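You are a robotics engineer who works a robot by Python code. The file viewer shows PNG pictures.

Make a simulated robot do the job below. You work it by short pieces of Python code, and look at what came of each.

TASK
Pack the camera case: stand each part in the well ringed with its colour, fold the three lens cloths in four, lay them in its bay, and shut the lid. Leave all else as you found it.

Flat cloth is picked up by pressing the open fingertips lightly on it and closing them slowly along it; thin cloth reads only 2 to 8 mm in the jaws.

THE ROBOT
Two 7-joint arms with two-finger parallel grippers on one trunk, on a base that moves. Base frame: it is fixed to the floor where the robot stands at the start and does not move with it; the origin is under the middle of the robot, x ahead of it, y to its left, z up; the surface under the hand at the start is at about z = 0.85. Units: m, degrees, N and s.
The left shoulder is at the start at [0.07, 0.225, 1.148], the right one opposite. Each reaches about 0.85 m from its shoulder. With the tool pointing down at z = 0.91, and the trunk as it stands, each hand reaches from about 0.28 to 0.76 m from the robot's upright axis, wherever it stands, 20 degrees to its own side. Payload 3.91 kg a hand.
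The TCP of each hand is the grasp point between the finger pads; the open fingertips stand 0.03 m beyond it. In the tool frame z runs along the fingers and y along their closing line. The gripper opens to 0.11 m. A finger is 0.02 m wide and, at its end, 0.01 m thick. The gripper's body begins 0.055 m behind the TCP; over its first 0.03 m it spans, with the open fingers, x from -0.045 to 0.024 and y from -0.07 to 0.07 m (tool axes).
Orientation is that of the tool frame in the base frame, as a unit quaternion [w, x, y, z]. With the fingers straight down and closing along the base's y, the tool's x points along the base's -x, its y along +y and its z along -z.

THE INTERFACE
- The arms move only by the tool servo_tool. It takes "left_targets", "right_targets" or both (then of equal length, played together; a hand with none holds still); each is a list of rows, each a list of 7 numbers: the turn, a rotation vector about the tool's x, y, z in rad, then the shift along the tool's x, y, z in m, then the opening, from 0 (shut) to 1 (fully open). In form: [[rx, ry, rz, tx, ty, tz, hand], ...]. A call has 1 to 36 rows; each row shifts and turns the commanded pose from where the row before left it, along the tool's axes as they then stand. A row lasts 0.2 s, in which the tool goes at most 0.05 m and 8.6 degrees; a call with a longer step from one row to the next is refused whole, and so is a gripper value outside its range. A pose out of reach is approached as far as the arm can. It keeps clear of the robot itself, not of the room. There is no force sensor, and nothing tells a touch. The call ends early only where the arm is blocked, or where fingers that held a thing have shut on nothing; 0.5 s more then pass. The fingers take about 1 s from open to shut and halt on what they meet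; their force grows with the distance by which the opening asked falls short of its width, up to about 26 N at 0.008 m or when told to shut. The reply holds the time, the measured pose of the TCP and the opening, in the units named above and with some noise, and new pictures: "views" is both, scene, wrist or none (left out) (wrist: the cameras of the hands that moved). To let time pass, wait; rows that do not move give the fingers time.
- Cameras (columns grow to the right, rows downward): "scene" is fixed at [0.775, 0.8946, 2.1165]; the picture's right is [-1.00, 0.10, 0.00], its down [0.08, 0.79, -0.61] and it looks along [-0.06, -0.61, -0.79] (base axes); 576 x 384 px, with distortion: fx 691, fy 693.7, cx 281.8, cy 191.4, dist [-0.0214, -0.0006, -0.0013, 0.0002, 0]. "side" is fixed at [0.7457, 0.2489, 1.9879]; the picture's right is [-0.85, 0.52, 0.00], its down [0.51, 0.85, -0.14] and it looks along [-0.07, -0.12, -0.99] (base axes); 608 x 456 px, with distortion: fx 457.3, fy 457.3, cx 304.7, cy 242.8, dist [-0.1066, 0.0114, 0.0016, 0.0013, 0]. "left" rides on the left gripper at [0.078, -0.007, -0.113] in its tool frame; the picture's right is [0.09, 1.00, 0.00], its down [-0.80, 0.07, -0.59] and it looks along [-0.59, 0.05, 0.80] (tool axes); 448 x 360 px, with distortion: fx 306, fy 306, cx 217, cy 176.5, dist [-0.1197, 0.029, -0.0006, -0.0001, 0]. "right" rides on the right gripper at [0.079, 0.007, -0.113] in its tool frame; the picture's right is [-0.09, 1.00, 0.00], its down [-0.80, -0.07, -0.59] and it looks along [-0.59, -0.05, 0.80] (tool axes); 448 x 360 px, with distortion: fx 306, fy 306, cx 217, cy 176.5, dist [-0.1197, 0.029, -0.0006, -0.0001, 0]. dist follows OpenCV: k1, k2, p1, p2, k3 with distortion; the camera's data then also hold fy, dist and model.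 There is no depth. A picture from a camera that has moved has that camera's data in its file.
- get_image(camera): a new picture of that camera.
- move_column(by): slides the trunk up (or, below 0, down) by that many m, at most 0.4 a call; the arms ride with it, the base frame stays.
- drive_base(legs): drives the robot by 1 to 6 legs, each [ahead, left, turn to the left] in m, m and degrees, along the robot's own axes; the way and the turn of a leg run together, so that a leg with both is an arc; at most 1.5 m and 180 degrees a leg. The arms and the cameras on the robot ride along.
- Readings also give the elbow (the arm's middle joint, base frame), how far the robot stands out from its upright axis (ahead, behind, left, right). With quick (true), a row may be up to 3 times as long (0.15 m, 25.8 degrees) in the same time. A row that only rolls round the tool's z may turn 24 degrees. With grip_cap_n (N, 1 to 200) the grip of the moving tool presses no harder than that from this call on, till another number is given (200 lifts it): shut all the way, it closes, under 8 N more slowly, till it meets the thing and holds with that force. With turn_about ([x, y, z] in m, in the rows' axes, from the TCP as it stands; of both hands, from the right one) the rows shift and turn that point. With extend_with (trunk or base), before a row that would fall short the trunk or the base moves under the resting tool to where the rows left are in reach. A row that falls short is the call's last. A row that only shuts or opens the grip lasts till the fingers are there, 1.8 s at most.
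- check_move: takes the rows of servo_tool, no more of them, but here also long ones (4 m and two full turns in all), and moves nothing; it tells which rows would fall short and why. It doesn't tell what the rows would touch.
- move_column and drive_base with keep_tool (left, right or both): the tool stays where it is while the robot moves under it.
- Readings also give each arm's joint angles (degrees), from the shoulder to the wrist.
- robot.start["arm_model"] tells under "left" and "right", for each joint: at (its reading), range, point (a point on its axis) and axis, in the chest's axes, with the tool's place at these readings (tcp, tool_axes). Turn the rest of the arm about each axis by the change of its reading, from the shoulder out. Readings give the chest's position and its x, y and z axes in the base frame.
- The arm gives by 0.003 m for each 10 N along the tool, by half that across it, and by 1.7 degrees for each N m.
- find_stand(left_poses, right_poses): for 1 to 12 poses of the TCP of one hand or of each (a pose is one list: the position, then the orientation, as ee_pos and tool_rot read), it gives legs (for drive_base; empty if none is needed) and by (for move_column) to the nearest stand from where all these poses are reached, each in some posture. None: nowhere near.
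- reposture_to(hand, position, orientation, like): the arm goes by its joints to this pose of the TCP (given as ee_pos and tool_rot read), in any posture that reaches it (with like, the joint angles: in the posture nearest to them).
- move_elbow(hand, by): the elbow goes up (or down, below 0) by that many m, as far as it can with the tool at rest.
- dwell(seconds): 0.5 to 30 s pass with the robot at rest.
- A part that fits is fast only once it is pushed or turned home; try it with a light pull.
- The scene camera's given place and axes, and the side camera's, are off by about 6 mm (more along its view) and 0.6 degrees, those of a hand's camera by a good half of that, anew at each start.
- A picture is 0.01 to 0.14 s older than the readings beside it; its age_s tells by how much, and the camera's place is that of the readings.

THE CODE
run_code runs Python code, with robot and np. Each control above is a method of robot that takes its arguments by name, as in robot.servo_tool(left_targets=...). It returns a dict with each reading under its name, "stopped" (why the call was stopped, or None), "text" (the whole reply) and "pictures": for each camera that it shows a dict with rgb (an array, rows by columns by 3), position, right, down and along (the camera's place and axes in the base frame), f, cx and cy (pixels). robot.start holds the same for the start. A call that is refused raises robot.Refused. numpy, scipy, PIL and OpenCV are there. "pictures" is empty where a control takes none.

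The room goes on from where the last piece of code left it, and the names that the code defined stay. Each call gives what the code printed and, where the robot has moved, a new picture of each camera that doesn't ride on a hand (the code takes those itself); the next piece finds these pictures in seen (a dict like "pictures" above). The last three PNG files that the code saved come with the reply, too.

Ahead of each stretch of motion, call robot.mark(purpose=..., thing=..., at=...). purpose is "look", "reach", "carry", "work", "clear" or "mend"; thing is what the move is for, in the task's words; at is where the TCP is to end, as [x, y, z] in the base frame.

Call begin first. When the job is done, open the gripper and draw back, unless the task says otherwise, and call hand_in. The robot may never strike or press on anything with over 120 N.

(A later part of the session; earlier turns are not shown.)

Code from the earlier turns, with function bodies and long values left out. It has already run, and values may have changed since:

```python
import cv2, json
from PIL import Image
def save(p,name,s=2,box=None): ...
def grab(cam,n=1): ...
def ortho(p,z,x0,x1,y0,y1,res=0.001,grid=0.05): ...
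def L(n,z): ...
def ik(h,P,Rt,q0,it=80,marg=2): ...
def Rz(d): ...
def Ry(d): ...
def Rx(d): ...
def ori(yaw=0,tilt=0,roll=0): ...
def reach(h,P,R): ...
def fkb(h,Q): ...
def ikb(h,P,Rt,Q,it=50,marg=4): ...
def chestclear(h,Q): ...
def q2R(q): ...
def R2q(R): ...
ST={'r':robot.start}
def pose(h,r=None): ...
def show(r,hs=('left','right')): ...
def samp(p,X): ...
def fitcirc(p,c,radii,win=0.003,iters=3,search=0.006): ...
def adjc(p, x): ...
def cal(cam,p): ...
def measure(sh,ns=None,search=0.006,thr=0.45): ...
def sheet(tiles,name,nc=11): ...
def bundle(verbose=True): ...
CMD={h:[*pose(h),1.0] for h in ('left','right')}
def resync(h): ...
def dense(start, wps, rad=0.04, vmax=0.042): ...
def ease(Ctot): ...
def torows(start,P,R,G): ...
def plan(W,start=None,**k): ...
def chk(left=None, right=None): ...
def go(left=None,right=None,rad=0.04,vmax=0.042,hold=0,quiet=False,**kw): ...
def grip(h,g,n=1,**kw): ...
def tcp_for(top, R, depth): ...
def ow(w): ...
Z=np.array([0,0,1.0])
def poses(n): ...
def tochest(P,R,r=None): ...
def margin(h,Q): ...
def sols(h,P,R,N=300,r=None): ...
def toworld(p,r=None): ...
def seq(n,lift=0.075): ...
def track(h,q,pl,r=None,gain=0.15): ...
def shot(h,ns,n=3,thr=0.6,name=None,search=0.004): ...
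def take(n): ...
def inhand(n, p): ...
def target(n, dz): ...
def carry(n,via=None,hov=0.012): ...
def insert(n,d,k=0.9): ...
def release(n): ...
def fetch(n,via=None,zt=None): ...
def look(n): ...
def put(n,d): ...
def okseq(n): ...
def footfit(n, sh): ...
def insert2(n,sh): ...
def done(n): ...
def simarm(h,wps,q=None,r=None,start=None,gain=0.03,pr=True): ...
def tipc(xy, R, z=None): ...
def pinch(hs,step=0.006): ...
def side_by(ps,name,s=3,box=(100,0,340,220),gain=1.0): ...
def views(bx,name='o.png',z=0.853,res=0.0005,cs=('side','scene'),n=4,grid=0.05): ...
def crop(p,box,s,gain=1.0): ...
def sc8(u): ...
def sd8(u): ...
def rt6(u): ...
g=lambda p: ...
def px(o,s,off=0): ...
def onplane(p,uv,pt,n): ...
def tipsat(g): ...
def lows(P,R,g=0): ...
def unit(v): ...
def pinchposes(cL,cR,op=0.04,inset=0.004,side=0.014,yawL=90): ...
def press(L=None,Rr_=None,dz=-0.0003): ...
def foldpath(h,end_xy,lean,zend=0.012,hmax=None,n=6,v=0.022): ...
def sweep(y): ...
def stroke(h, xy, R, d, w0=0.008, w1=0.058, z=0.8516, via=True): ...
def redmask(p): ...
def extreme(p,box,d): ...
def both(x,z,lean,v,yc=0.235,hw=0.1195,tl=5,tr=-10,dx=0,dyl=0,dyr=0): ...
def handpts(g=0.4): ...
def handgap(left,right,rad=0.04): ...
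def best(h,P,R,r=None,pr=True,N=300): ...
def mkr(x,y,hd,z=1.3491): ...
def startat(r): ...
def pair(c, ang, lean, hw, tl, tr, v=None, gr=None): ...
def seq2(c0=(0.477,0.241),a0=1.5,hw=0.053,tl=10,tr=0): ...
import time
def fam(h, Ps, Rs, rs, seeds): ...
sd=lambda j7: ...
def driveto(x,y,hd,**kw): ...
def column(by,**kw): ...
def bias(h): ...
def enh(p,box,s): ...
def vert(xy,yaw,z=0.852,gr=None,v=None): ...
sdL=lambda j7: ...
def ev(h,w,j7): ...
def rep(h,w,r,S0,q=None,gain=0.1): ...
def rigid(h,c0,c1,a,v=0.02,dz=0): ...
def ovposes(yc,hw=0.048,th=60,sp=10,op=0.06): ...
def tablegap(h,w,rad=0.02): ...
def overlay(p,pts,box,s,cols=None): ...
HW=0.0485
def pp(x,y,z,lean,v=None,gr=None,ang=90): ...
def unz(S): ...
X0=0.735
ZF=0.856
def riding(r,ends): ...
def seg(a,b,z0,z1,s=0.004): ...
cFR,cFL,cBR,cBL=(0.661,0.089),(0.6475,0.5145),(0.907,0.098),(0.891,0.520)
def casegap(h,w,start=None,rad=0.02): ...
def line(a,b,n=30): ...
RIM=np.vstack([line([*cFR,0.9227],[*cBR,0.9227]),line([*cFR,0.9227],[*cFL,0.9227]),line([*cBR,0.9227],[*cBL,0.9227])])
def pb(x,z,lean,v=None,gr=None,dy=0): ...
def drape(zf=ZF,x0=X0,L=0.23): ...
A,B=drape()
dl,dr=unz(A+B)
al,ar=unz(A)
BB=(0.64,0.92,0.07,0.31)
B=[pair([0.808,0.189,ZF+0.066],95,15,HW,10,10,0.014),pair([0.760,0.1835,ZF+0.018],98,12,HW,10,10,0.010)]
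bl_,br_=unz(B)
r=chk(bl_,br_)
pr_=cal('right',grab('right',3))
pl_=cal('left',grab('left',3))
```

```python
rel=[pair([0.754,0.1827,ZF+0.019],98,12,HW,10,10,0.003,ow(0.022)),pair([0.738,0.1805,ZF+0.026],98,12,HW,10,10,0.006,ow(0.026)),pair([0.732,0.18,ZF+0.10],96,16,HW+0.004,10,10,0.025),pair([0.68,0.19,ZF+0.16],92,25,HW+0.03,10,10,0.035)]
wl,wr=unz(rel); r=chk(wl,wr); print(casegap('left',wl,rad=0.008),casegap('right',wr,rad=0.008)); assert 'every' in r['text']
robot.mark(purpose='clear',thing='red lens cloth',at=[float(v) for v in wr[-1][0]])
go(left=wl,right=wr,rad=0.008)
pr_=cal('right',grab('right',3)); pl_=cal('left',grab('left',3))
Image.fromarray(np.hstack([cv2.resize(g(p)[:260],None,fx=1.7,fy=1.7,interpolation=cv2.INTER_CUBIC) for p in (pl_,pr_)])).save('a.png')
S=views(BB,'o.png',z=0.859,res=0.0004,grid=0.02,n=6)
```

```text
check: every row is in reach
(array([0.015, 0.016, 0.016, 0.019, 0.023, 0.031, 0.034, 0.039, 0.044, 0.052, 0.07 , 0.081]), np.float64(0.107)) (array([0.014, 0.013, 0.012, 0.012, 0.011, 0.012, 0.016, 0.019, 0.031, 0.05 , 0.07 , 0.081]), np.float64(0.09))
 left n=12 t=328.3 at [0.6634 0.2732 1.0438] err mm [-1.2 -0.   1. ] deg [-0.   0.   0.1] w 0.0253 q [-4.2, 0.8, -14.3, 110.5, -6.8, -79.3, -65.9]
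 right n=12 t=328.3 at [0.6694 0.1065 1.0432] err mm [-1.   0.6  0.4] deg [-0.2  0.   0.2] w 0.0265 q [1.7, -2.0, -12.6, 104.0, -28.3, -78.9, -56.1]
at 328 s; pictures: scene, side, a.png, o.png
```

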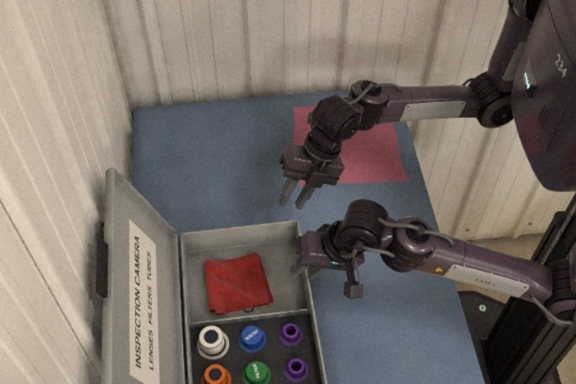

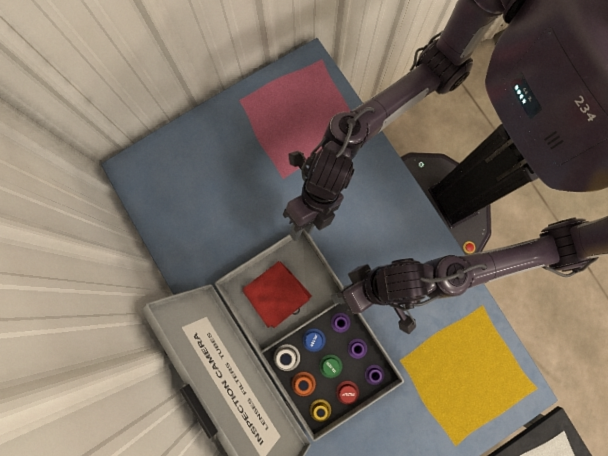

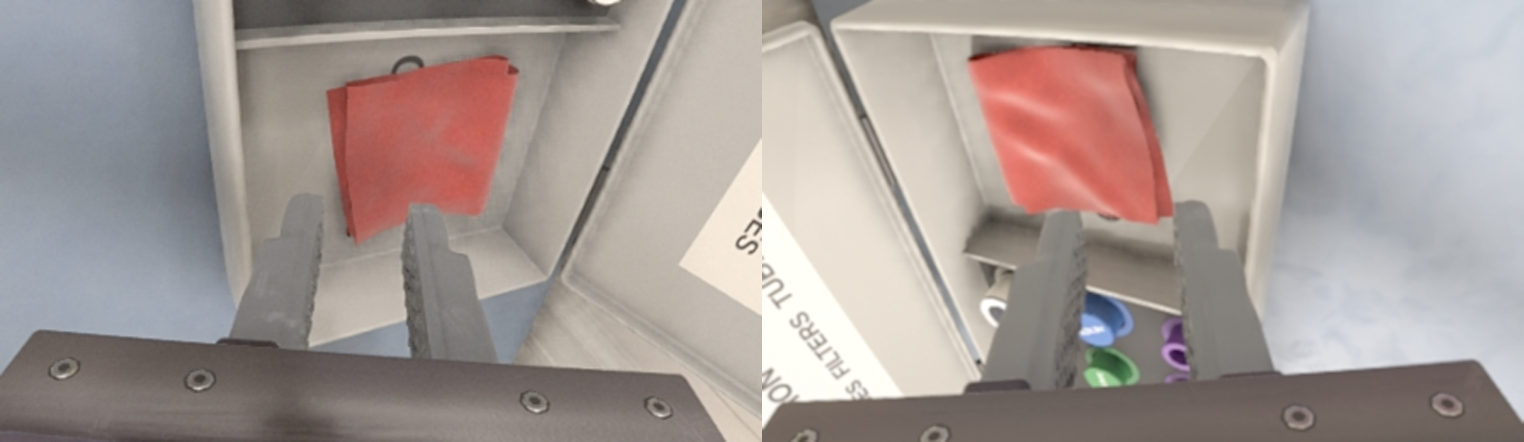

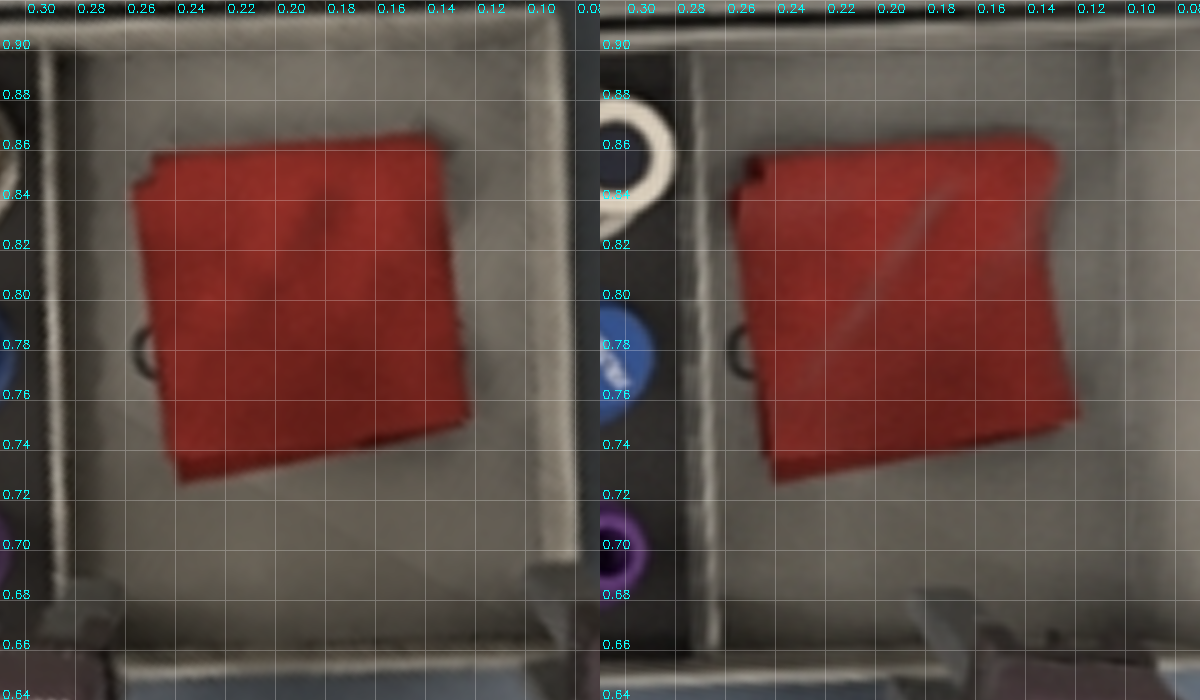

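```python
def ridge(c,z,ang,lean,hw,far,v=None,gr=None):
    # tips on a line along x (turned by ang) through c; lean>0: fingers point to -y; both cameras towards the robot
    A=Rz(ang); R=A@Rx(-lean)@ori(0,0); e=A@np.array([1.,0,0]); c=np.array([c[0],c[1],z]); t=(() if v is None else (v,))
    f=(c+e*hw-R[:,2]*0.03,R,gr)+t; n=(c-e*hw-R[:,2]*0.03,R,gr)+t
    return (f,n) if far=='left' else (n,f)
print((Rx(-15)@ori(0,0))[:,2])
def fold1(cx,ym,far,s,hw=0.108,xe=0.445,y0=None):
    # s=+1: lay towards +y
    y0=ym if y0 is None else y0
    return [ridge((cx,ym),0.88,0,0,hw,far),ridge((cx,ym),0.851,0,0,hw,far),ridge((xe,y0-s*0.02),0.975,0,0,hw,far),ridge((xe,y0),0.952,0,s*6,hw,far),ridge((xe,y0+s*0.092),0.866,0,s*14,hw,far),ridge((xe,y0+s*0.11),0.875,0,s*14,hw,far),ridge((xe,y0+s*0.11),0.92,0,s*8,hw,far)]
def tograsp(yc):
    pre,at=ovposes(yc); m=pair([0.325,yc,0.91],90,35,0.09,8,8); return [m,pre,at]
t0=time.time()
for st,far,s,ym,y0 in [((0.0,0.2,0,1.40),'left',1,0.18,0.15),((0.0,0.2,0,1.40),'right',-1,0.20,0.25),((0.02,0.2,0,1.433),'left',1,0.18,0.15),((0.02,0.2,0,1.433),'right',1,0.14,0.10)]:
    r=mkr(*st); S0=startat(r); print(st,far,s)
    wl,wr=unz(fold1(0.472,ym,far,s,y0=y0)+tograsp(y0+s*0.06))
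    wr=[vert([0.508,-0.079],87.5,0.89),vert([0.508,-0.079],87.5),vert([0.472,ym+0.093],90),vert([0.472,ym+0.093],90,0.88)]+wr
    rep('left',wl,r,S0); rep('right',wr,r,S0)
    if time.time()-t0>50: break
```

```text
[ 0.     -0.2588 -0.9659]
(0.0, 0.2, 0, 1.4) left 1
   left err 0.0003 margin [ 58.   1.  58.  23.  18.  21. 116.] elbow y 0.3 0.63 chest 0.047 end [ -1.  31. -86.  92.  62. -19. -54.] wrist [0.15  0.296 0.961]
   right err 0.0002 margin [ 63.  10.   2.  24.   2.   6. 105.] elbow y -0.2 0.05 chest 0.032 end [  19.   25. -115.   87.   76.  -36.  -44.] wrist [0.15  0.124 0.961]
(0.0, 0.2, 0, 1.4) right -1
   left err 0.0001 margin [ 66.  20.   2.  24.   2.   4. 126.] elbow y 0.39 0.6 chest 0.035 end [  19.   26. -115.   87.   76.  -36.  -44.] wrist [0.15  0.276 0.961]
   right err 0.0003 margin [ 60.   2.  50.  23.  14.  22. 105.] elbow y -0.24 0.09 chest 0.049 end [  4.  31. -94.  91.  66. -23. -51.] wrist [0.15  0.104 0.961]
(0.02, 0.2, 0, 1.433) left 1
   left err 0.0003 margin [ 57.   1.  61.  23.  20.  25. 118.] elbow y 0.3 0.62 chest 0.063 end [ -5.  28. -84.  84.  61. -14. -51.] wrist [0.15  0.296 0.961]
   right err 0.0001 margin [ 60.  11.   1.  29.   1.  11. 106.] elbow y -0.19 0.05 chest 0.037 end [  16.   21. -117.   78.   76.  -35.  -39.] wrist [0.15  0.124 0.961]
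(0.02, 0.2, 0, 1.433) right 1
   left err 0.0001 margin [ 45.   9.  29.  32.   4.  13. 128.] elbow y 0.34 0.59 chest 0.025 end [  14.   18. -113.   75.   75.  -34.  -41.] wrist [0.15  0.246 0.961]
   right err 0.0003 margin [ 68.   3.  40.  27.  10.  16. 107.] elbow y -0.25 0.08 chest 0.071 end [   8.   32. -103.   84.   70.  -23.  -42.] wrist [0.15  0.074 0.961]
at 328 s; pictures: none, as the robot has not moved
```

```python
robot.mark(purpose='reach',thing='pink lens cloth',at=[0.508,-0.076,0.88])
driveto(0.02,0.23,0)
S=views((0.32,0.68,-0.34,0.02),'o.png',z=0.851,res=0.0006,grid=0.05,n=4)
print(CMD['left'][0],CMD['right'][0])
cP=np.array([0.509,-0.076])
wr=[([0.51,0.0,0.96],Ry(-8)@ori(88,4),ow(0.1)),vert(cP,87.5,0.875,v=0.03),vert(cP,87.5,0.856,v=0.012),vert(cP,87.5,0.8503,v=0.004)]
wl=[([0.44,0.38,1.0],Ry(-12)@ori(-70,5),ow(0.04)),([0.36,0.39,0.96],ori(-50,0),None),(None,None,None),(None,None,None)]
r=chk(wl,wr+[] ); rep('left',wl,ST['r'],CMD); rep('right',wr+[vert([0.476,0.266],90,0.8503)],ST['r'],CMD); chk(right=wr+[vert([0.476,0.266],90,0.8503)])
```

```text
base [0.0176, 0.2306, -0.4] None t 330.3
[0.5078 0.3303 1.0437] [0.5217 0.1643 1.0442]
check: every row is in reach
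   left err 0.0 margin [ 47.  22. 132.  30.  75.  21. 110.] elbow y 0.45 0.48 chest 0.046 end [-19.   6. -15. 113.   9. -94. -43.] wrist [0.36 0.39 1.15]
   right err 0.0001 margin [ 68.  14. 114.  44.  49.  28. 104.] elbow y -0.04 0.06 chest 0.087 end [ 18.  -9. -33.  59. -12. -79. -44.] wrist [0.476 0.266 1.07 ]
check: right hand would fall short: row 5 (row 5: the arm would meet the robot's body; short by 0.02 m and 0.0 degrees; the last pose is in reach with the trunk moved by -0.15 m; with extend_with the robot looks for a place from which the rows are in reach)
at 330 s; pictures: scene, side, o.png
```

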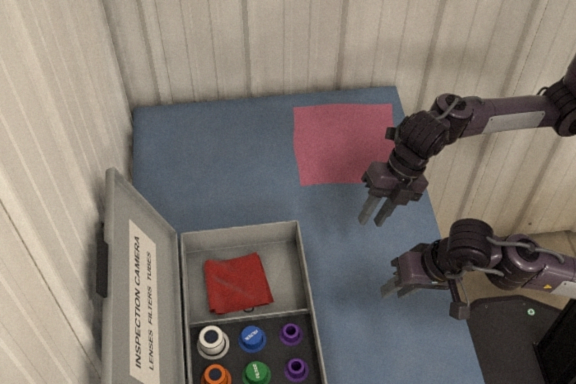

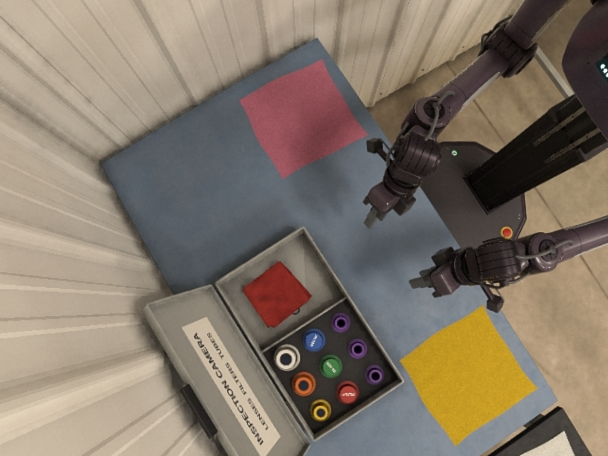

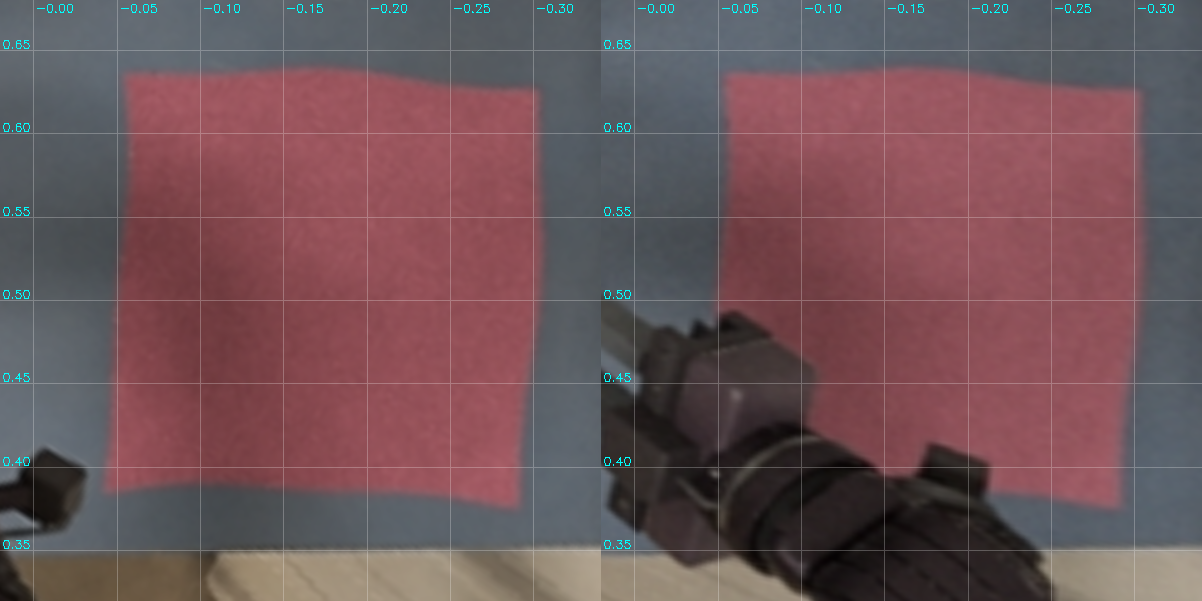

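```python
cP1=np.array([0.474,0.266])
r=chk(wl+[(None,None,None)],wr+[vert(cP1,90,0.8503)]); print(handgap(wl+[(None,None,None)],wr+[vert(cP1,90,0.8503)]).min())
if 'every' not in r['text']:
    wl=[([0.44,0.39,1.0],Ry(-12)@ori(-70,5),ow(0.04)),([0.36,0.44,0.96],ori(-50,0),None),(None,None,None),(None,None,None)]
    r=chk(wl+[(None,None,None)],wr+[vert(cP1,90,0.8503)])
assert 'every' in r['text']
go(left=wl,right=wr,rad=0.03)
pr_=grab('right',2); save(g(pr_),'a.png',2)
```

```text
check: every row is in reach
0.053
 left n=12 t=333.6 at [0.3609 0.3892 0.9592] err mm [ 0.9 -0.8 -0.8] deg [-0.1  0.   0.2] w 0.0403 q [-19.0, 5.8, -14.8, 113.8, 7.9, -94.0, -41.6]
 right n=12 t=333.6 at [ 0.51   -0.0769  0.8812] err mm [ 1.  -0.9  0.9] deg [ 0.2 -0.  -0.3] w 0.0991 q [11.5, 7.5, 10.5, 68.8, -32.2, -79.9, -67.5]
at 334 s; pictures: scene, side, a.png
```

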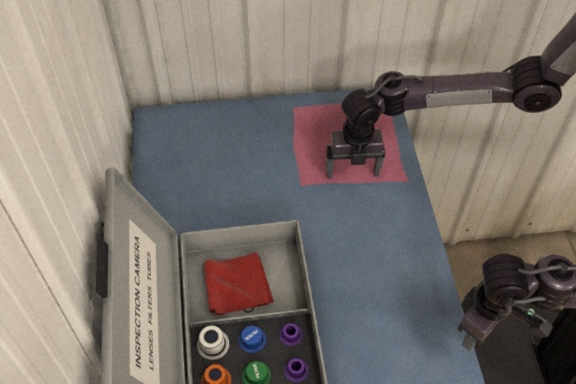

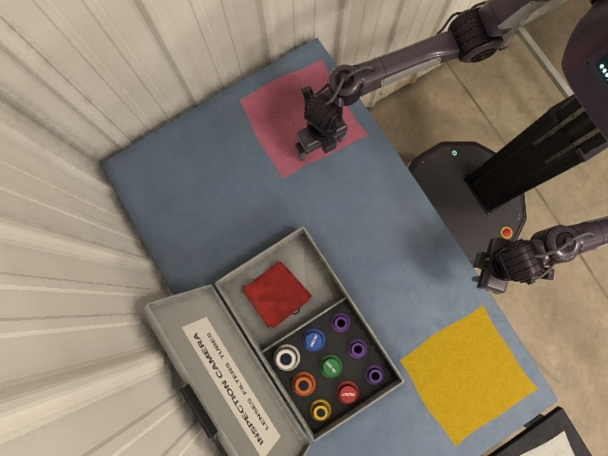

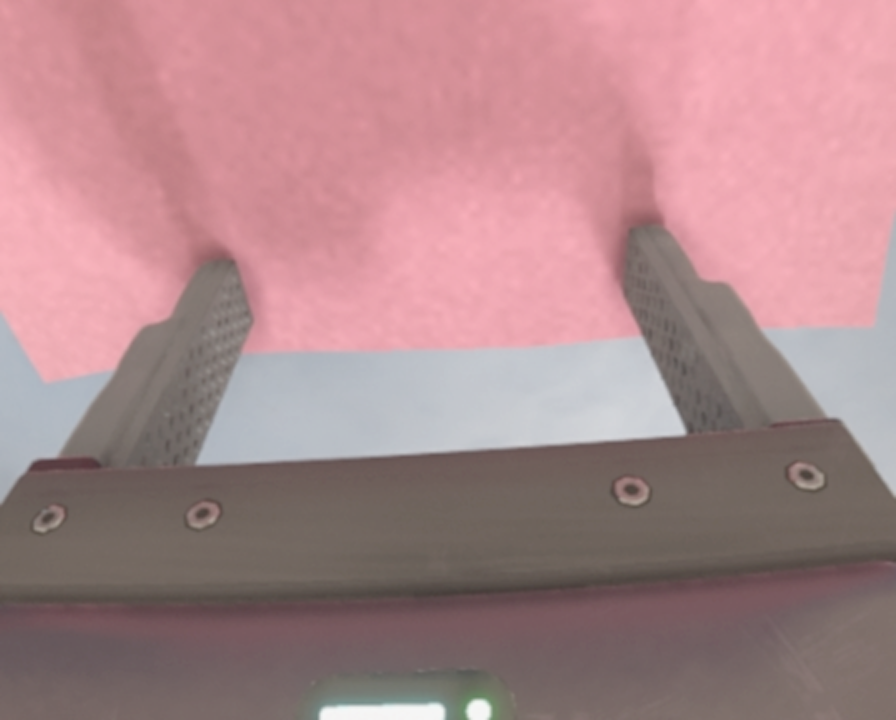

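```python
cP1=np.array([0.466,0.266])
w=[vert(cP1,90.5,0.8501,v=0.025)]; r=chk(right=w); assert 'every' in r['text']
robot.mark(purpose='carry',thing='pink lens cloth',at=[0.466,0.266,0.88])
go(right=w)
BW=(0.30,0.64,0.0,0.34)
S=views(BW,'o.png',z=0.851,res=0.0005,grid=0.02,n=4)
save(g(grab('right',2)),'a.png',2)
```

```text
check: every row is in reach
 right n=15 t=337.4 at [0.467  0.2664 0.8811] err mm [1.  0.4 1. ] deg [ 0.   0.  -0.1] w 0.0991 q [17.5, -6.9, -34.4, 61.6, -22.8, -78.9, -33.4]
at 337 s; pictures: scene, side, o.png, a.png
```

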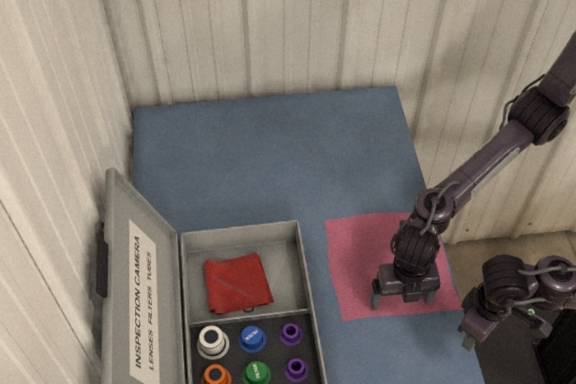

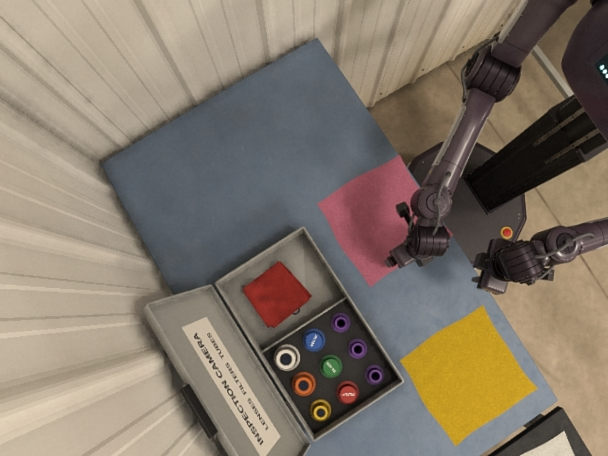

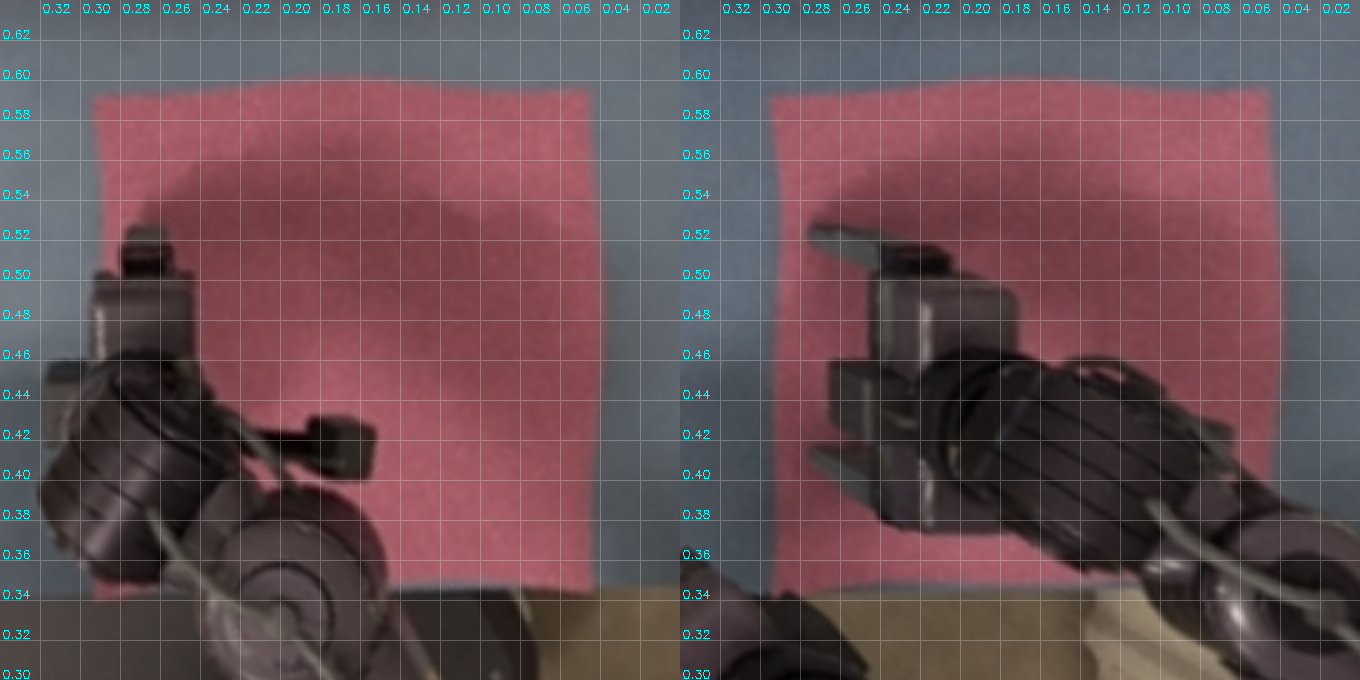

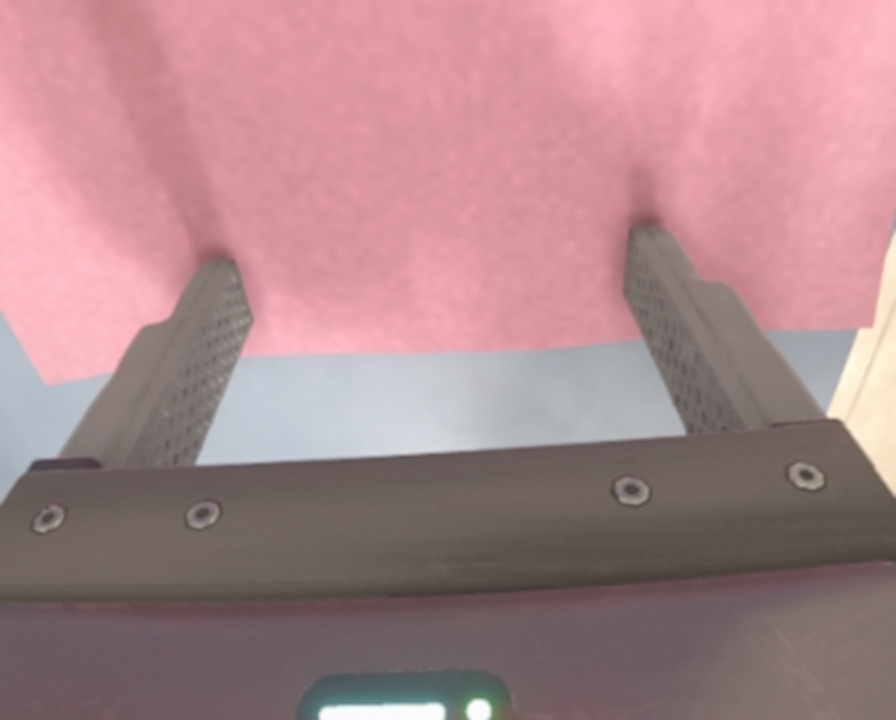

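```python
op=ow(0.04)
def hov(t,dz,v): return (t[0]+Z*dz,t[1],op,v)
aL,aR=ridge((0.474,0.1695),0.8499,0.3,0,0.106,'right')
wr=[(CMD['right'][0]+Z*0.022,None,None,0.015),([0.545,0.205,0.925],ori(40,0),op),hov(aR,0.022,0.03),hov(aR,0.006,0.012),hov(aR,0,0.004)]
wl=[([0.355,0.37,0.955],None,None),([0.35,0.28,0.935],ori(-20,0),op),hov(aL,0.022,0.03),hov(aL,0.006,0.012),hov(aL,0,0.004)]
F=fold1(0.474,0.1695,'right',1,hw=0.106,xe=0.449,y0=0.145)[2:]; fl,fr=unz(F)
print(handgap(wl,wr).min()); r=chk(wl,wr); r=chk(wl+fl,wr+fr); rep('left',wl+fl,ST['r'],CMD); rep('right',wr+fr,ST['r'],CMD)
```

```text
0.034
check: left hand would fall short: row 3 (row 3: the arm would meet the other arm; short by 0.018 m and 3.0 degrees; the last pose is in reach with the trunk moved by -0.3 m; with extend_with the robot looks for a place from which the rows are in reach)
check: left hand would fall short: row 6 (row 6: the arm would meet the other arm; short by 0.013 m and 0.0 degrees; another posture of the arm reaches the last pose; with extend_with the robot looks for a place from which the rows are in reach)
right hand would fall short: row 8, 9 (row 8: the arm would meet the robot's body; short by 0.011 m and 1.0 degrees; the last pose is in reach with the trunk moved by -0.05 m; with extend_with the robot looks for a place from which the rows are in reach)
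   left err 0.0001 margin [ 45.  11.  84.  35.  44.  13. 148.] elbow y 0.38 0.49 chest 0.026 end [-14.   1. -34. 106.  31. -89.   2.] wrist [0.343 0.286 1.138]
   right err 0.0003 margin [ 84.   1. 112.  20.  65.  18. 143.] elbow y 0.03 0.13 chest 0.131 end [ 33. -16. -33.  47.  12. -87.  24.] wrist [0.555 0.285 1.138]
at 337 s; pictures: scene, side
```

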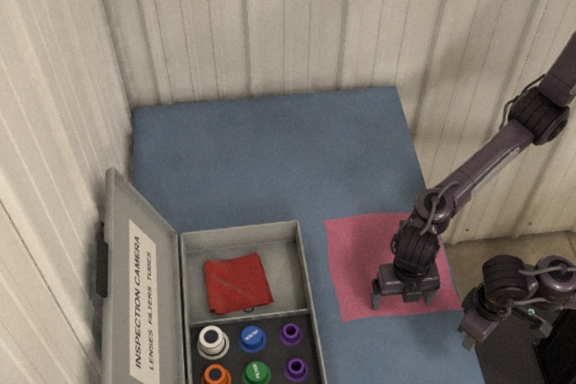

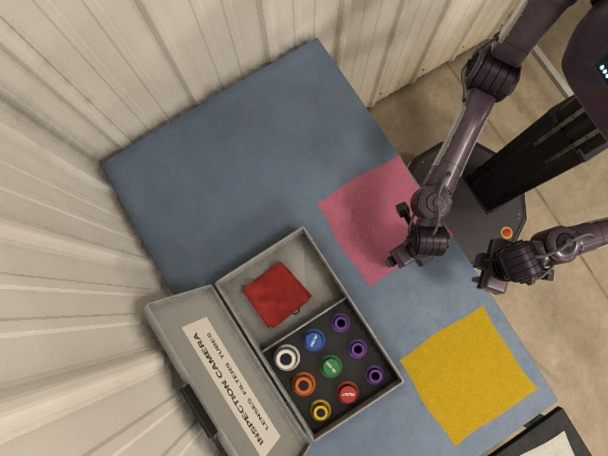

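```python
aL,aR=ridge((0.472,0.1695),0.8499,0.3,0,0.104,'left')
wr=[(CMD['right'][0]+Z*0.022,None,None,0.015),([0.40,0.19,0.925],ori(40,0),op),hov(aR,0.024,0.03),hov(aR,0.022,0.03),hov(aR,0.006,0.012),hov(aR,0,0.004)]
wl=[([0.38,0.40,0.955],None,None),([0.50,0.37,0.94],ori(-35,0),op),([0.565,0.26,0.92],ori(-12,0),op),hov(aL,0.022,0.03),hov(aL,0.006,0.012),hov(aL,0,0.004)]
F=fold1(0.472,0.1695,'left',1,hw=0.104,xe=0.447,y0=0.15)[2:]; fl,fr=unz(F)
print(handgap(wl,wr).min()); r=chk(wl,wr); r=chk(wl+fl,wr+fr); rep('left',wl+fl,ST['r'],CMD); rep('right',wr+fr,ST['r'],CMD); pass
```

```text
0.013
check: left hand would fall short: row 4, 5, 6 (row 4: the arm would meet the robot's body; short by 0.09 m and 12.0 degrees; the last pose is in reach with the trunk moved by -0.15 m; with extend_with the robot looks for a place from which the rows are in reach)
check: left hand would fall short: row 4, 5, 6, 7 (row 4: the arm would meet the robot's body; short by 0.09 m and 12.0 degrees; the last pose is in reach with the trunk moved by -0.1 m; with extend_with the robot looks for a place from which the rows are in reach)
   left err 0.0399 margin [ 59.   1. 120.   3.  46.  21. 118.] elbow y 0.33 0.47 chest 0.07 end [ 23.  -9.  -8.  63. -38. -85.  49.] wrist [0.551 0.291 1.138]
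   right err 0.0 margin [ 53.  18.  86.  27.  65.  13. 128.] elbow y -0.06 0.05 chest 0.044 end [   6.    4.  -57.   93.   15. -100.   41.] wrist [0.343 0.291 1.138]
at 337 s; pictures: scene, side
```

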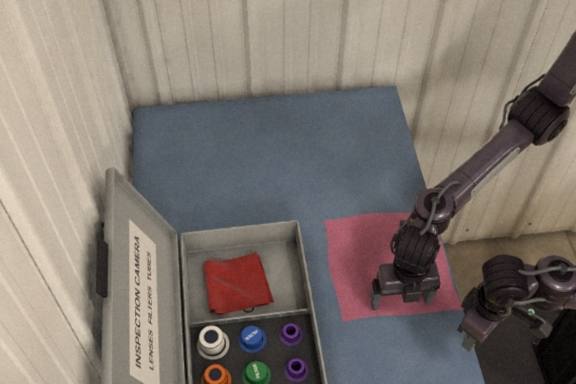

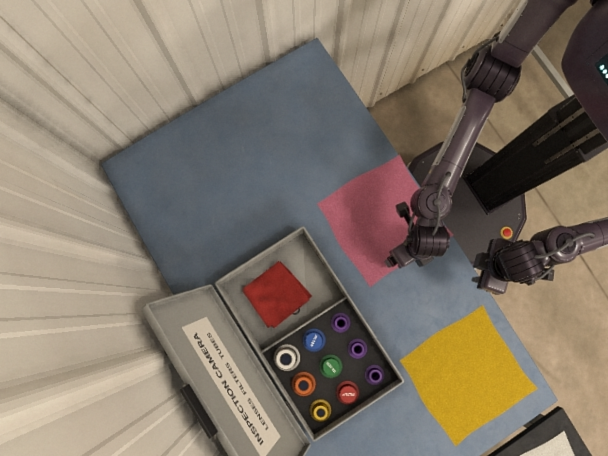

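```python
def chk_at(st,wl,wr,pr=True):
    r=mkr(*st); A=np.array(ST['r']['chest axes']).T; c=np.array(ST['r']['chest position']); kw={}
    for h,w in (('left',wl),('right',wr)):
        S0=startat(r)[h]; p,R,g_=S0; Ps=[];Rs=[];Gs=[]
        for a in w:
            p=p if a[0] is None else np.array(a[0],float); R=R if a[1] is None else a[1]; g_=g_ if a[2] is None else a[2]
            Pc,Rc=tochest(p,R,r); Ps.append(c+A@Pc); Rs.append(A@Rc); Gs.append(g_)
        kw[h+'_targets']=torows(CMD[h],Ps,Rs,Gs)
    t=robot.check_move(**kw)['text']
    import re
    t=re.sub(r'; (the last pose|another posture|with extend)[^)]*','',t).replace('\n',' | ')
    if pr: print(st,t)
    return t
def full(far,s,ym,y0,cx=0.472,hw=0.104,xe=0.447):
    F=fold1(cx,ym,far,s,hw=hw,xe=xe,y0=y0); T=tograsp(y0+s*0.06)
    fl,fr=unz(F+T)
    if far=='left':
        wl=[([0.40,ym+0.23,0.96],None,None),([0.53,ym+0.17,0.94],ori(-25,0),op)]; wr=[([0.45,ym+0.06,0.93],None,None),([0.38,ym,0.925],ori(30,0),op)]
    else:
        wl=[([0.355,ym+0.2,0.955],None,None),([0.35,ym+0.11,0.935],ori(-20,0),op)]; wr=[([0.48,ym+0.06,0.93],None,None),([0.56,ym+0.02,0.925],ori(30,0),op)]
    return wl+fl,wr+fr
t0=time.time()
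for st,far,s,ym,y0 in [((0.0176,0.2306,-0.4,1.433),'left',1,0.25,0.23),((0.0176,0.2306,-0.4,1.38),'left',1,0.25,0.23),((0.0176,0.2306,-0.4,1.38),'left',1,0.27,0.25),((0.03,0.2306,-10,1.40),'left',1,0.17,0.15),((0.03,0.22,-12,1.433),'left',1,0.17,0.15),((0.03,0.25,-18,1.433),'left',1,0.17,0.15),((0.0176,0.2306,-0.4,1.433),'right',-1,0.17,0.22),((0.02,0.17,12,1.433),'right',1,0.17,0.15),((0.02,0.2,8,1.433),'right',-1,0.17,0.22)]:
    print(far,s,ym,y0,end=' '); chk_at(st,*full(far,s,ym,y0))
print(time.time()-t0)
```

```text
left 1 0.25 0.23 (0.0176, 0.2306, -0.4, 1.433) left hand would fall short: row 5 (row 5: the arm would meet the robot's body; short by 0.065 m and 0.0 degrees) | right hand would fall short: row 7, 8, 9 (row 7: the arm would meet the robot's body; short by 0.032 m and 2.0 degrees)
left 1 0.25 0.23 (0.0176, 0.2306, -0.4, 1.38) left hand would fall short: row 3, 5, 6, 9, 10 (row 3: the arm would meet the robot's body; short by 0.056 m and 8.0 degrees) | right hand would fall short: row 5, 6, 7, 8, 9, 10 (row 5: joint 5, 7 at its end (1 is at the shoulder); short by 0.055 m and 0.0 degrees)
left 1 0.27 0.25 (0.0176, 0.2306, -0.4, 1.38) left hand would fall short: row 3, 5, 6, 9, 10 (row 3: the arm would meet the other arm; short by 0.063 m and 9.0 degrees) | right hand would fall short: row 5, 6, 7, 8, 9, 10 (row 5: joint 5, 7 at its end (1 is at the shoulder); short by 0.057 m and 1.0 degrees)
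left 1 0.17 0.15 (0.03, 0.2306, -10, 1.4) left hand would fall short: row 3, 5, 6, 9, 10 (row 3: the arm would meet the robot's body; short by 0.067 m and 9.0 degrees) | right hand would fall short: row 8, 9, 10 (row 8: the arm would meet the robot's body; short by 0.005 m and 0.0 degrees)
left 1 0.17 0.15 (0.03, 0.22, -12, 1.433) left hand would fall short: row 5 (row 5: the arm would meet the robot's body; short by 0.051 m and 0.0 degrees) | right hand would fall short: row 7, 8 (row 7: the arm would meet the robot's body; short by 0.018 m and 1.0 degrees)
left 1 0.17 0.15 (0.03, 0.25, -18, 1.433) left hand would fall short: row 6, 7 (row 6: the arm would meet the robot's body; short by 0.016 m and 3.0 degrees) | right hand would fall short: row 7, 8, 9, 10 (row 7: the arm would meet the other arm; short by 0.093 m and 5.0 degrees)
right -1 0.17 0.22 (0.0176, 0.2306, -0.4, 1.433) left hand would fall short: row 3, 4 (row 3: the arm would meet the other arm; short by 0.019 m and 3.0 degrees)
right 1 0.17 0.15 (0.02, 0.17, 12, 1.433) left hand would fall short: row 5 (row 5: the arm would meet the other arm; short by 0.113 m and 0.0 degrees)
right -1 0.17 0.22 (0.02, 0.2, 8, 1.433) left hand would fall short: row 3, 4 (row 3: the arm would meet the other arm; short by 0.012 m and 2.0 degrees)
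6.427981376647949
at 337 s; pictures: scene, side
```

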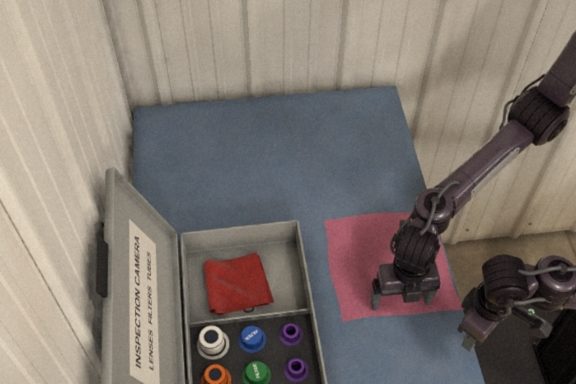

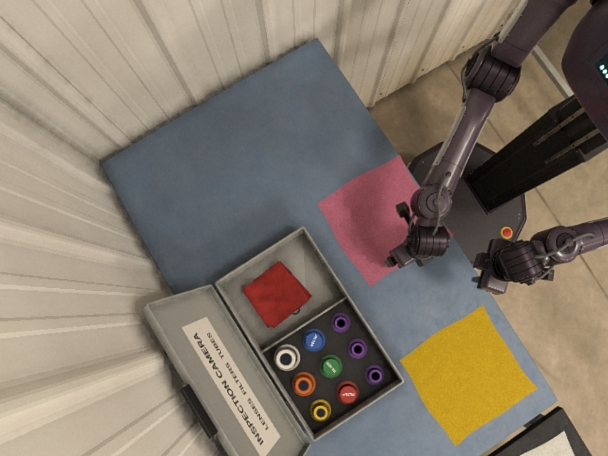

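```python
cur=(0.0176,0.2306,-0.4,1.433)
def flip(t): return (t[0],t[1]@Rz(180))+t[2:]
for ang,ym,fp in [(0,0.17,True),(-10,0.17,False),(-16,0.17,False),(-10,0.19,False),(-16,0.20,False)]:
    y0=0.22; hw=0.104; xe=0.447; cx=0.472
    F=[ridge((cx,ym),0.875,ang,0,hw,'right'),ridge((cx,ym),0.85,ang,0,hw,'right'),ridge((cx-0.01,ym+0.04),0.93,ang*0.7,0,hw,'right')]+fold1(cx,ym,'right',-1,hw=hw,xe=xe,y0=y0)[2:]
    fl,fr=unz(F); tl_,tr_=unz(tograsp(y0-0.06))
    wl=[([0.355,ym+0.2,0.955],None,None),([0.35,ym+0.11,0.935],ori(-20,0),op)]; wr=[([0.48,ym+0.06,0.93],None,None),([0.56,ym+0.02,0.925],ori(150 if fp else 30,0),op)]
    if fp: fr=[flip(t) for t in fr]
    print(ang,ym,fp,end=' '); chk_at(cur,wl+fl+tl_,wr+fr+tr_)
```

```text
0 0.17 True (0.0176, 0.2306, -0.4, 1.433) left hand would fall short: row 8, 9, 10 (row 8: the arm would meet the robot's body; short by 0.022 m and 1.0 degrees)
-10 0.17 False (0.0176, 0.2306, -0.4, 1.433) left hand would fall short: row 7, 8, 9, 10 (row 7: the arm would meet the other arm; short by 0.029 m and 5.0 degrees)
-16 0.17 False (0.0176, 0.2306, -0.4, 1.433) left hand would fall short: row 7, 8, 9, 10 (row 7: the arm would meet the other arm; short by 0.029 m and 5.0 degrees)
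-10 0.19 False (0.0176, 0.2306, -0.4, 1.433) left hand would fall short: row 7, 8, 9, 10 (row 7: the arm would meet the other arm; short by 0.027 m and 5.0 degrees)
-16 0.2 False (0.0176, 0.2306, -0.4, 1.433) left hand would fall short: row 7, 8, 9, 10 (row 7: the arm would meet the other arm; short by 0.004 m and 1.0 degrees)
at 337 s; pictures: scene, side
```

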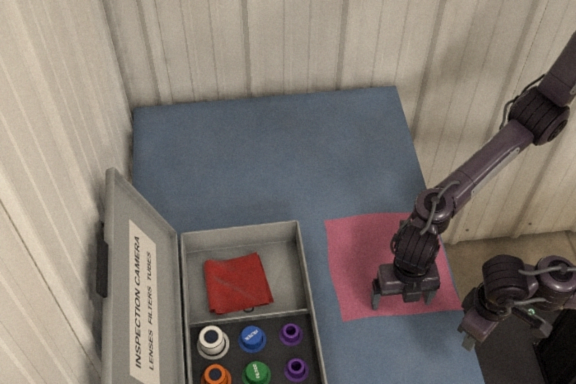

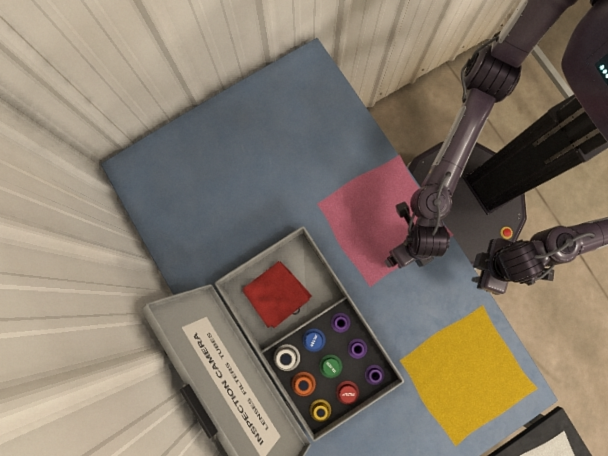

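```python
def rg(c,z,lean,hw,far,v=None,gr=None,ang=0):
    a,b=ridge(c,z,ang,lean,hw,far,v,gr); return (flip(a),b) if far=='left' else (a,flip(b))
def lay1(xe,y0,s,far,hw,lean=14,ang=0):
    return [rg((xe,y0-s*0.022),0.972,0,hw,far,0.03,ang=ang),rg((xe,y0-s*0.004),0.955,s*3,hw,far,0.012,ang=ang),rg((xe,y0+s*0.092),0.866,s*lean,hw,far,0.014,ang=ang)]
def rel1(xe,y0,s,far,hw,lean=14,ang=0):
    return [rg((xe,y0+s*0.098),0.867,s*lean,hw,far,0.003,ow(0.022),ang),rg((xe,y0+s*0.116),0.873,s*lean,hw,far,0.006,ow(0.026),ang),rg((xe,y0+s*0.116),0.915,s*lean*0.4,hw,far,0.025,ang=ang)]
ym=0.1695; hw=0.106; cx=0.474; xe=0.449
for y0,lean in [(0.26,14),(0.28,14),(0.30,14),(0.26,8),(0.28,8),(0.30,8)]:
    F=[rg((cx,ym),0.875,0,hw,'right'),rg((cx,ym),0.85,0,hw,'right'),rg((cx-0.005,ym+0.02),0.93,0,hw,'right')]+lay1(xe,y0,-1,'right',hw,lean)+rel1(xe,y0,-1,'right',hw,lean)
    fl,fr=unz(F); tl_,tr_=unz(tograsp(y0-0.06))
    wl=[([0.355,ym+0.2,0.955],None,None),([0.35,ym+0.11,0.935],ori(-20,0),op)]; wr=[([0.48,ym+0.06,0.93],None,None),([0.56,ym+0.02,0.925],ori(150,0),op)]
    print(y0,lean,end=' '); chk_at(cur,wl+fl+tl_,wr+fr+tr_)
```

```text
0.26 14 (0.0176, 0.2306, -0.4, 1.433) left hand would fall short: row 10 (row 10: the arm would meet the robot's body; short by 0.011 m and 0.0 degrees)
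0.28 14 (0.0176, 0.2306, -0.4, 1.433) every row is in reach
0.3 14 (0.0176, 0.2306, -0.4, 1.433) right hand would fall short: row 6 (row 6: the arm would meet the robot's body; short by 0.023 m and 0.0 degrees)
0.26 8 (0.0176, 0.2306, -0.4, 1.433) every row is in reach
0.28 8 (0.0176, 0.2306, -0.4, 1.433) every row is in reach
0.3 8 (0.0176, 0.2306, -0.4, 1.433) right hand would fall short: row 6 (row 6: the arm would meet the robot's body; short by 0.023 m and 0.0 degrees)
at 337 s; pictures: scene, side
```

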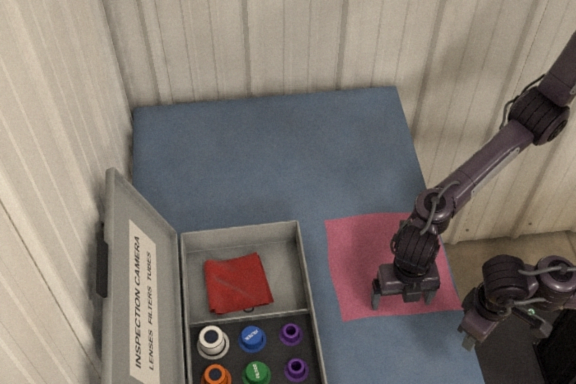

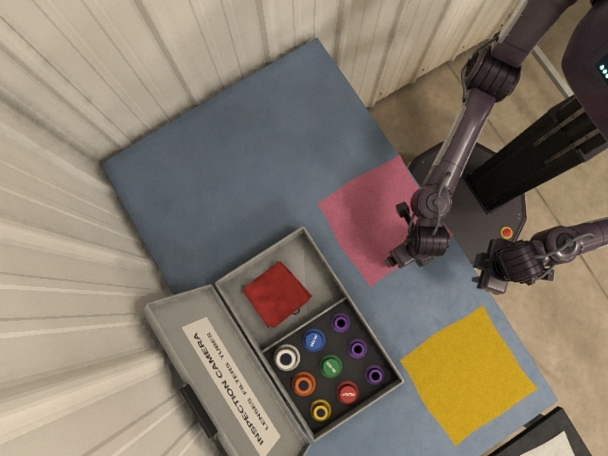

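```python
aL,aR=rg((cx,ym),0.8499,0,hw,'right',ang=0.3)
wr=[(CMD['right'][0]+Z*0.022,None,None,0.015),([0.545,0.205,0.925],ori(140,0),op),hov(aR,0.022,0.03),hov(aR,0.006,0.012),hov(aR,0,0.004)]
wl=[([0.355,0.38,0.957],None,None),([0.35,0.29,0.935],ori(-22,0),op),hov(aL,0.022,0.03),hov(aL,0.006,0.012),hov(aL,0,0.004)]
print(handgap(wl,wr,0.02).min(),casegap('right',wr)); r=chk(wl,wr); assert 'every' in r['text']
robot.mark(purpose='reach',thing='pink lens cloth',at=[float(v) for v in aR[0]])
go(left=wl,right=wr,rad=0.02)
pr_=cal('right',grab('right',3)); pl_=cal('left',grab('left',3))
Image.fromarray(np.hstack([ortho(dict(p,rgb=g(p)),0.851,*BW,0.0005,0.02) for p in (pl_,pr_)])).save('o.png')
```

```text
0.045 (array([0.12 , 0.121, 0.112, 0.102, 0.093, 0.086, 0.08 , 0.076, 0.072, 0.07 , 0.068, 0.065, 0.064, 0.063, 0.06 , 0.053, 0.049, 0.047]), np.float64(0.22))
check: every row is in reach
 left n=18 t=341.7 at [0.3696 0.1677 0.8812] err mm [ 1.6 -1.2  1.3] deg [-0.1  0.2 -0.1] w 0.0403 q [1.4, -7.3, -46.6, 76.4, 28.0, -81.7, 19.6]
 right n=18 t=341.7 at [0.5817 0.1699 0.8812] err mm [ 1.7 -0.2  1.3] deg [ 0.1 -0.1 -0.1] w 0.04 q [46.1, -3.4, -37.9, 24.9, -47.1, -55.9, -108.2]
at 342 s; pictures: scene, side, o.png
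```

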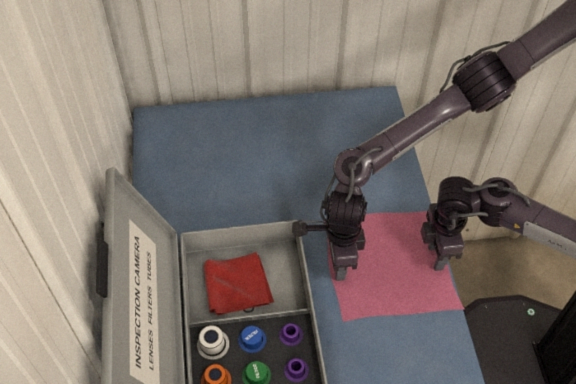

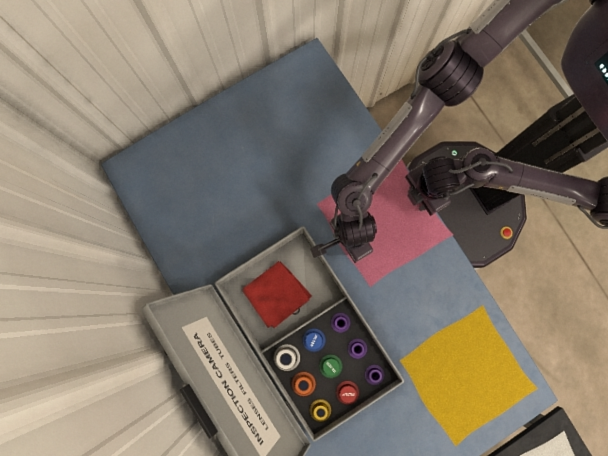

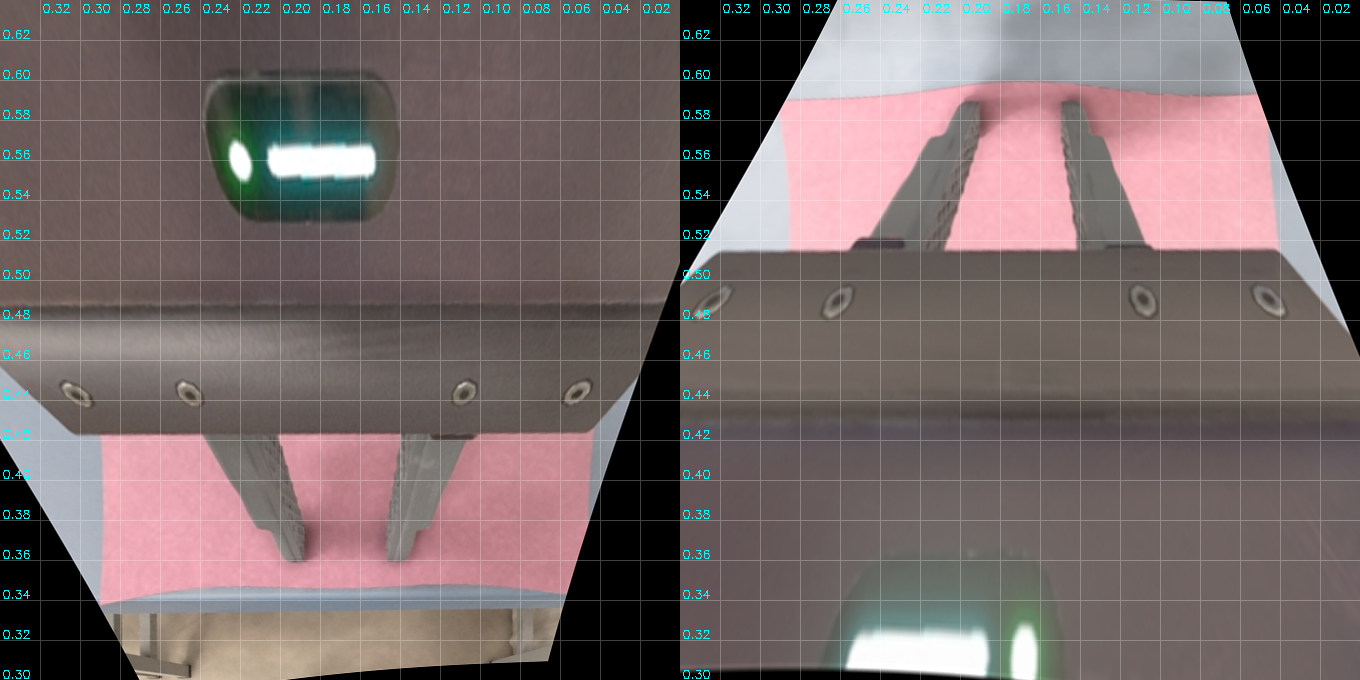

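```python
pinch(['left','right'],step=0.005)
pr_=cal('right',grab('right',3)); pl_=cal('left',grab('left',3))
Image.fromarray(np.hstack([ortho(dict(p,rgb=g(p)),0.851,*BW,0.0005,0.02) for p in (pl_,pr_)])).save('o.png')
S=views(BW,'b.png',z=0.851,res=0.0005,grid=0.02,n=4)
```

```text
pinch left w 0.0048 err [ 1.8 -1.1  1.3] t 349.8 None
 pinch right w 0.0021 err [ 2.1 -0.1  1.3] t 349.8 None
at 350 s; pictures: scene, side, o.png, b.png
```

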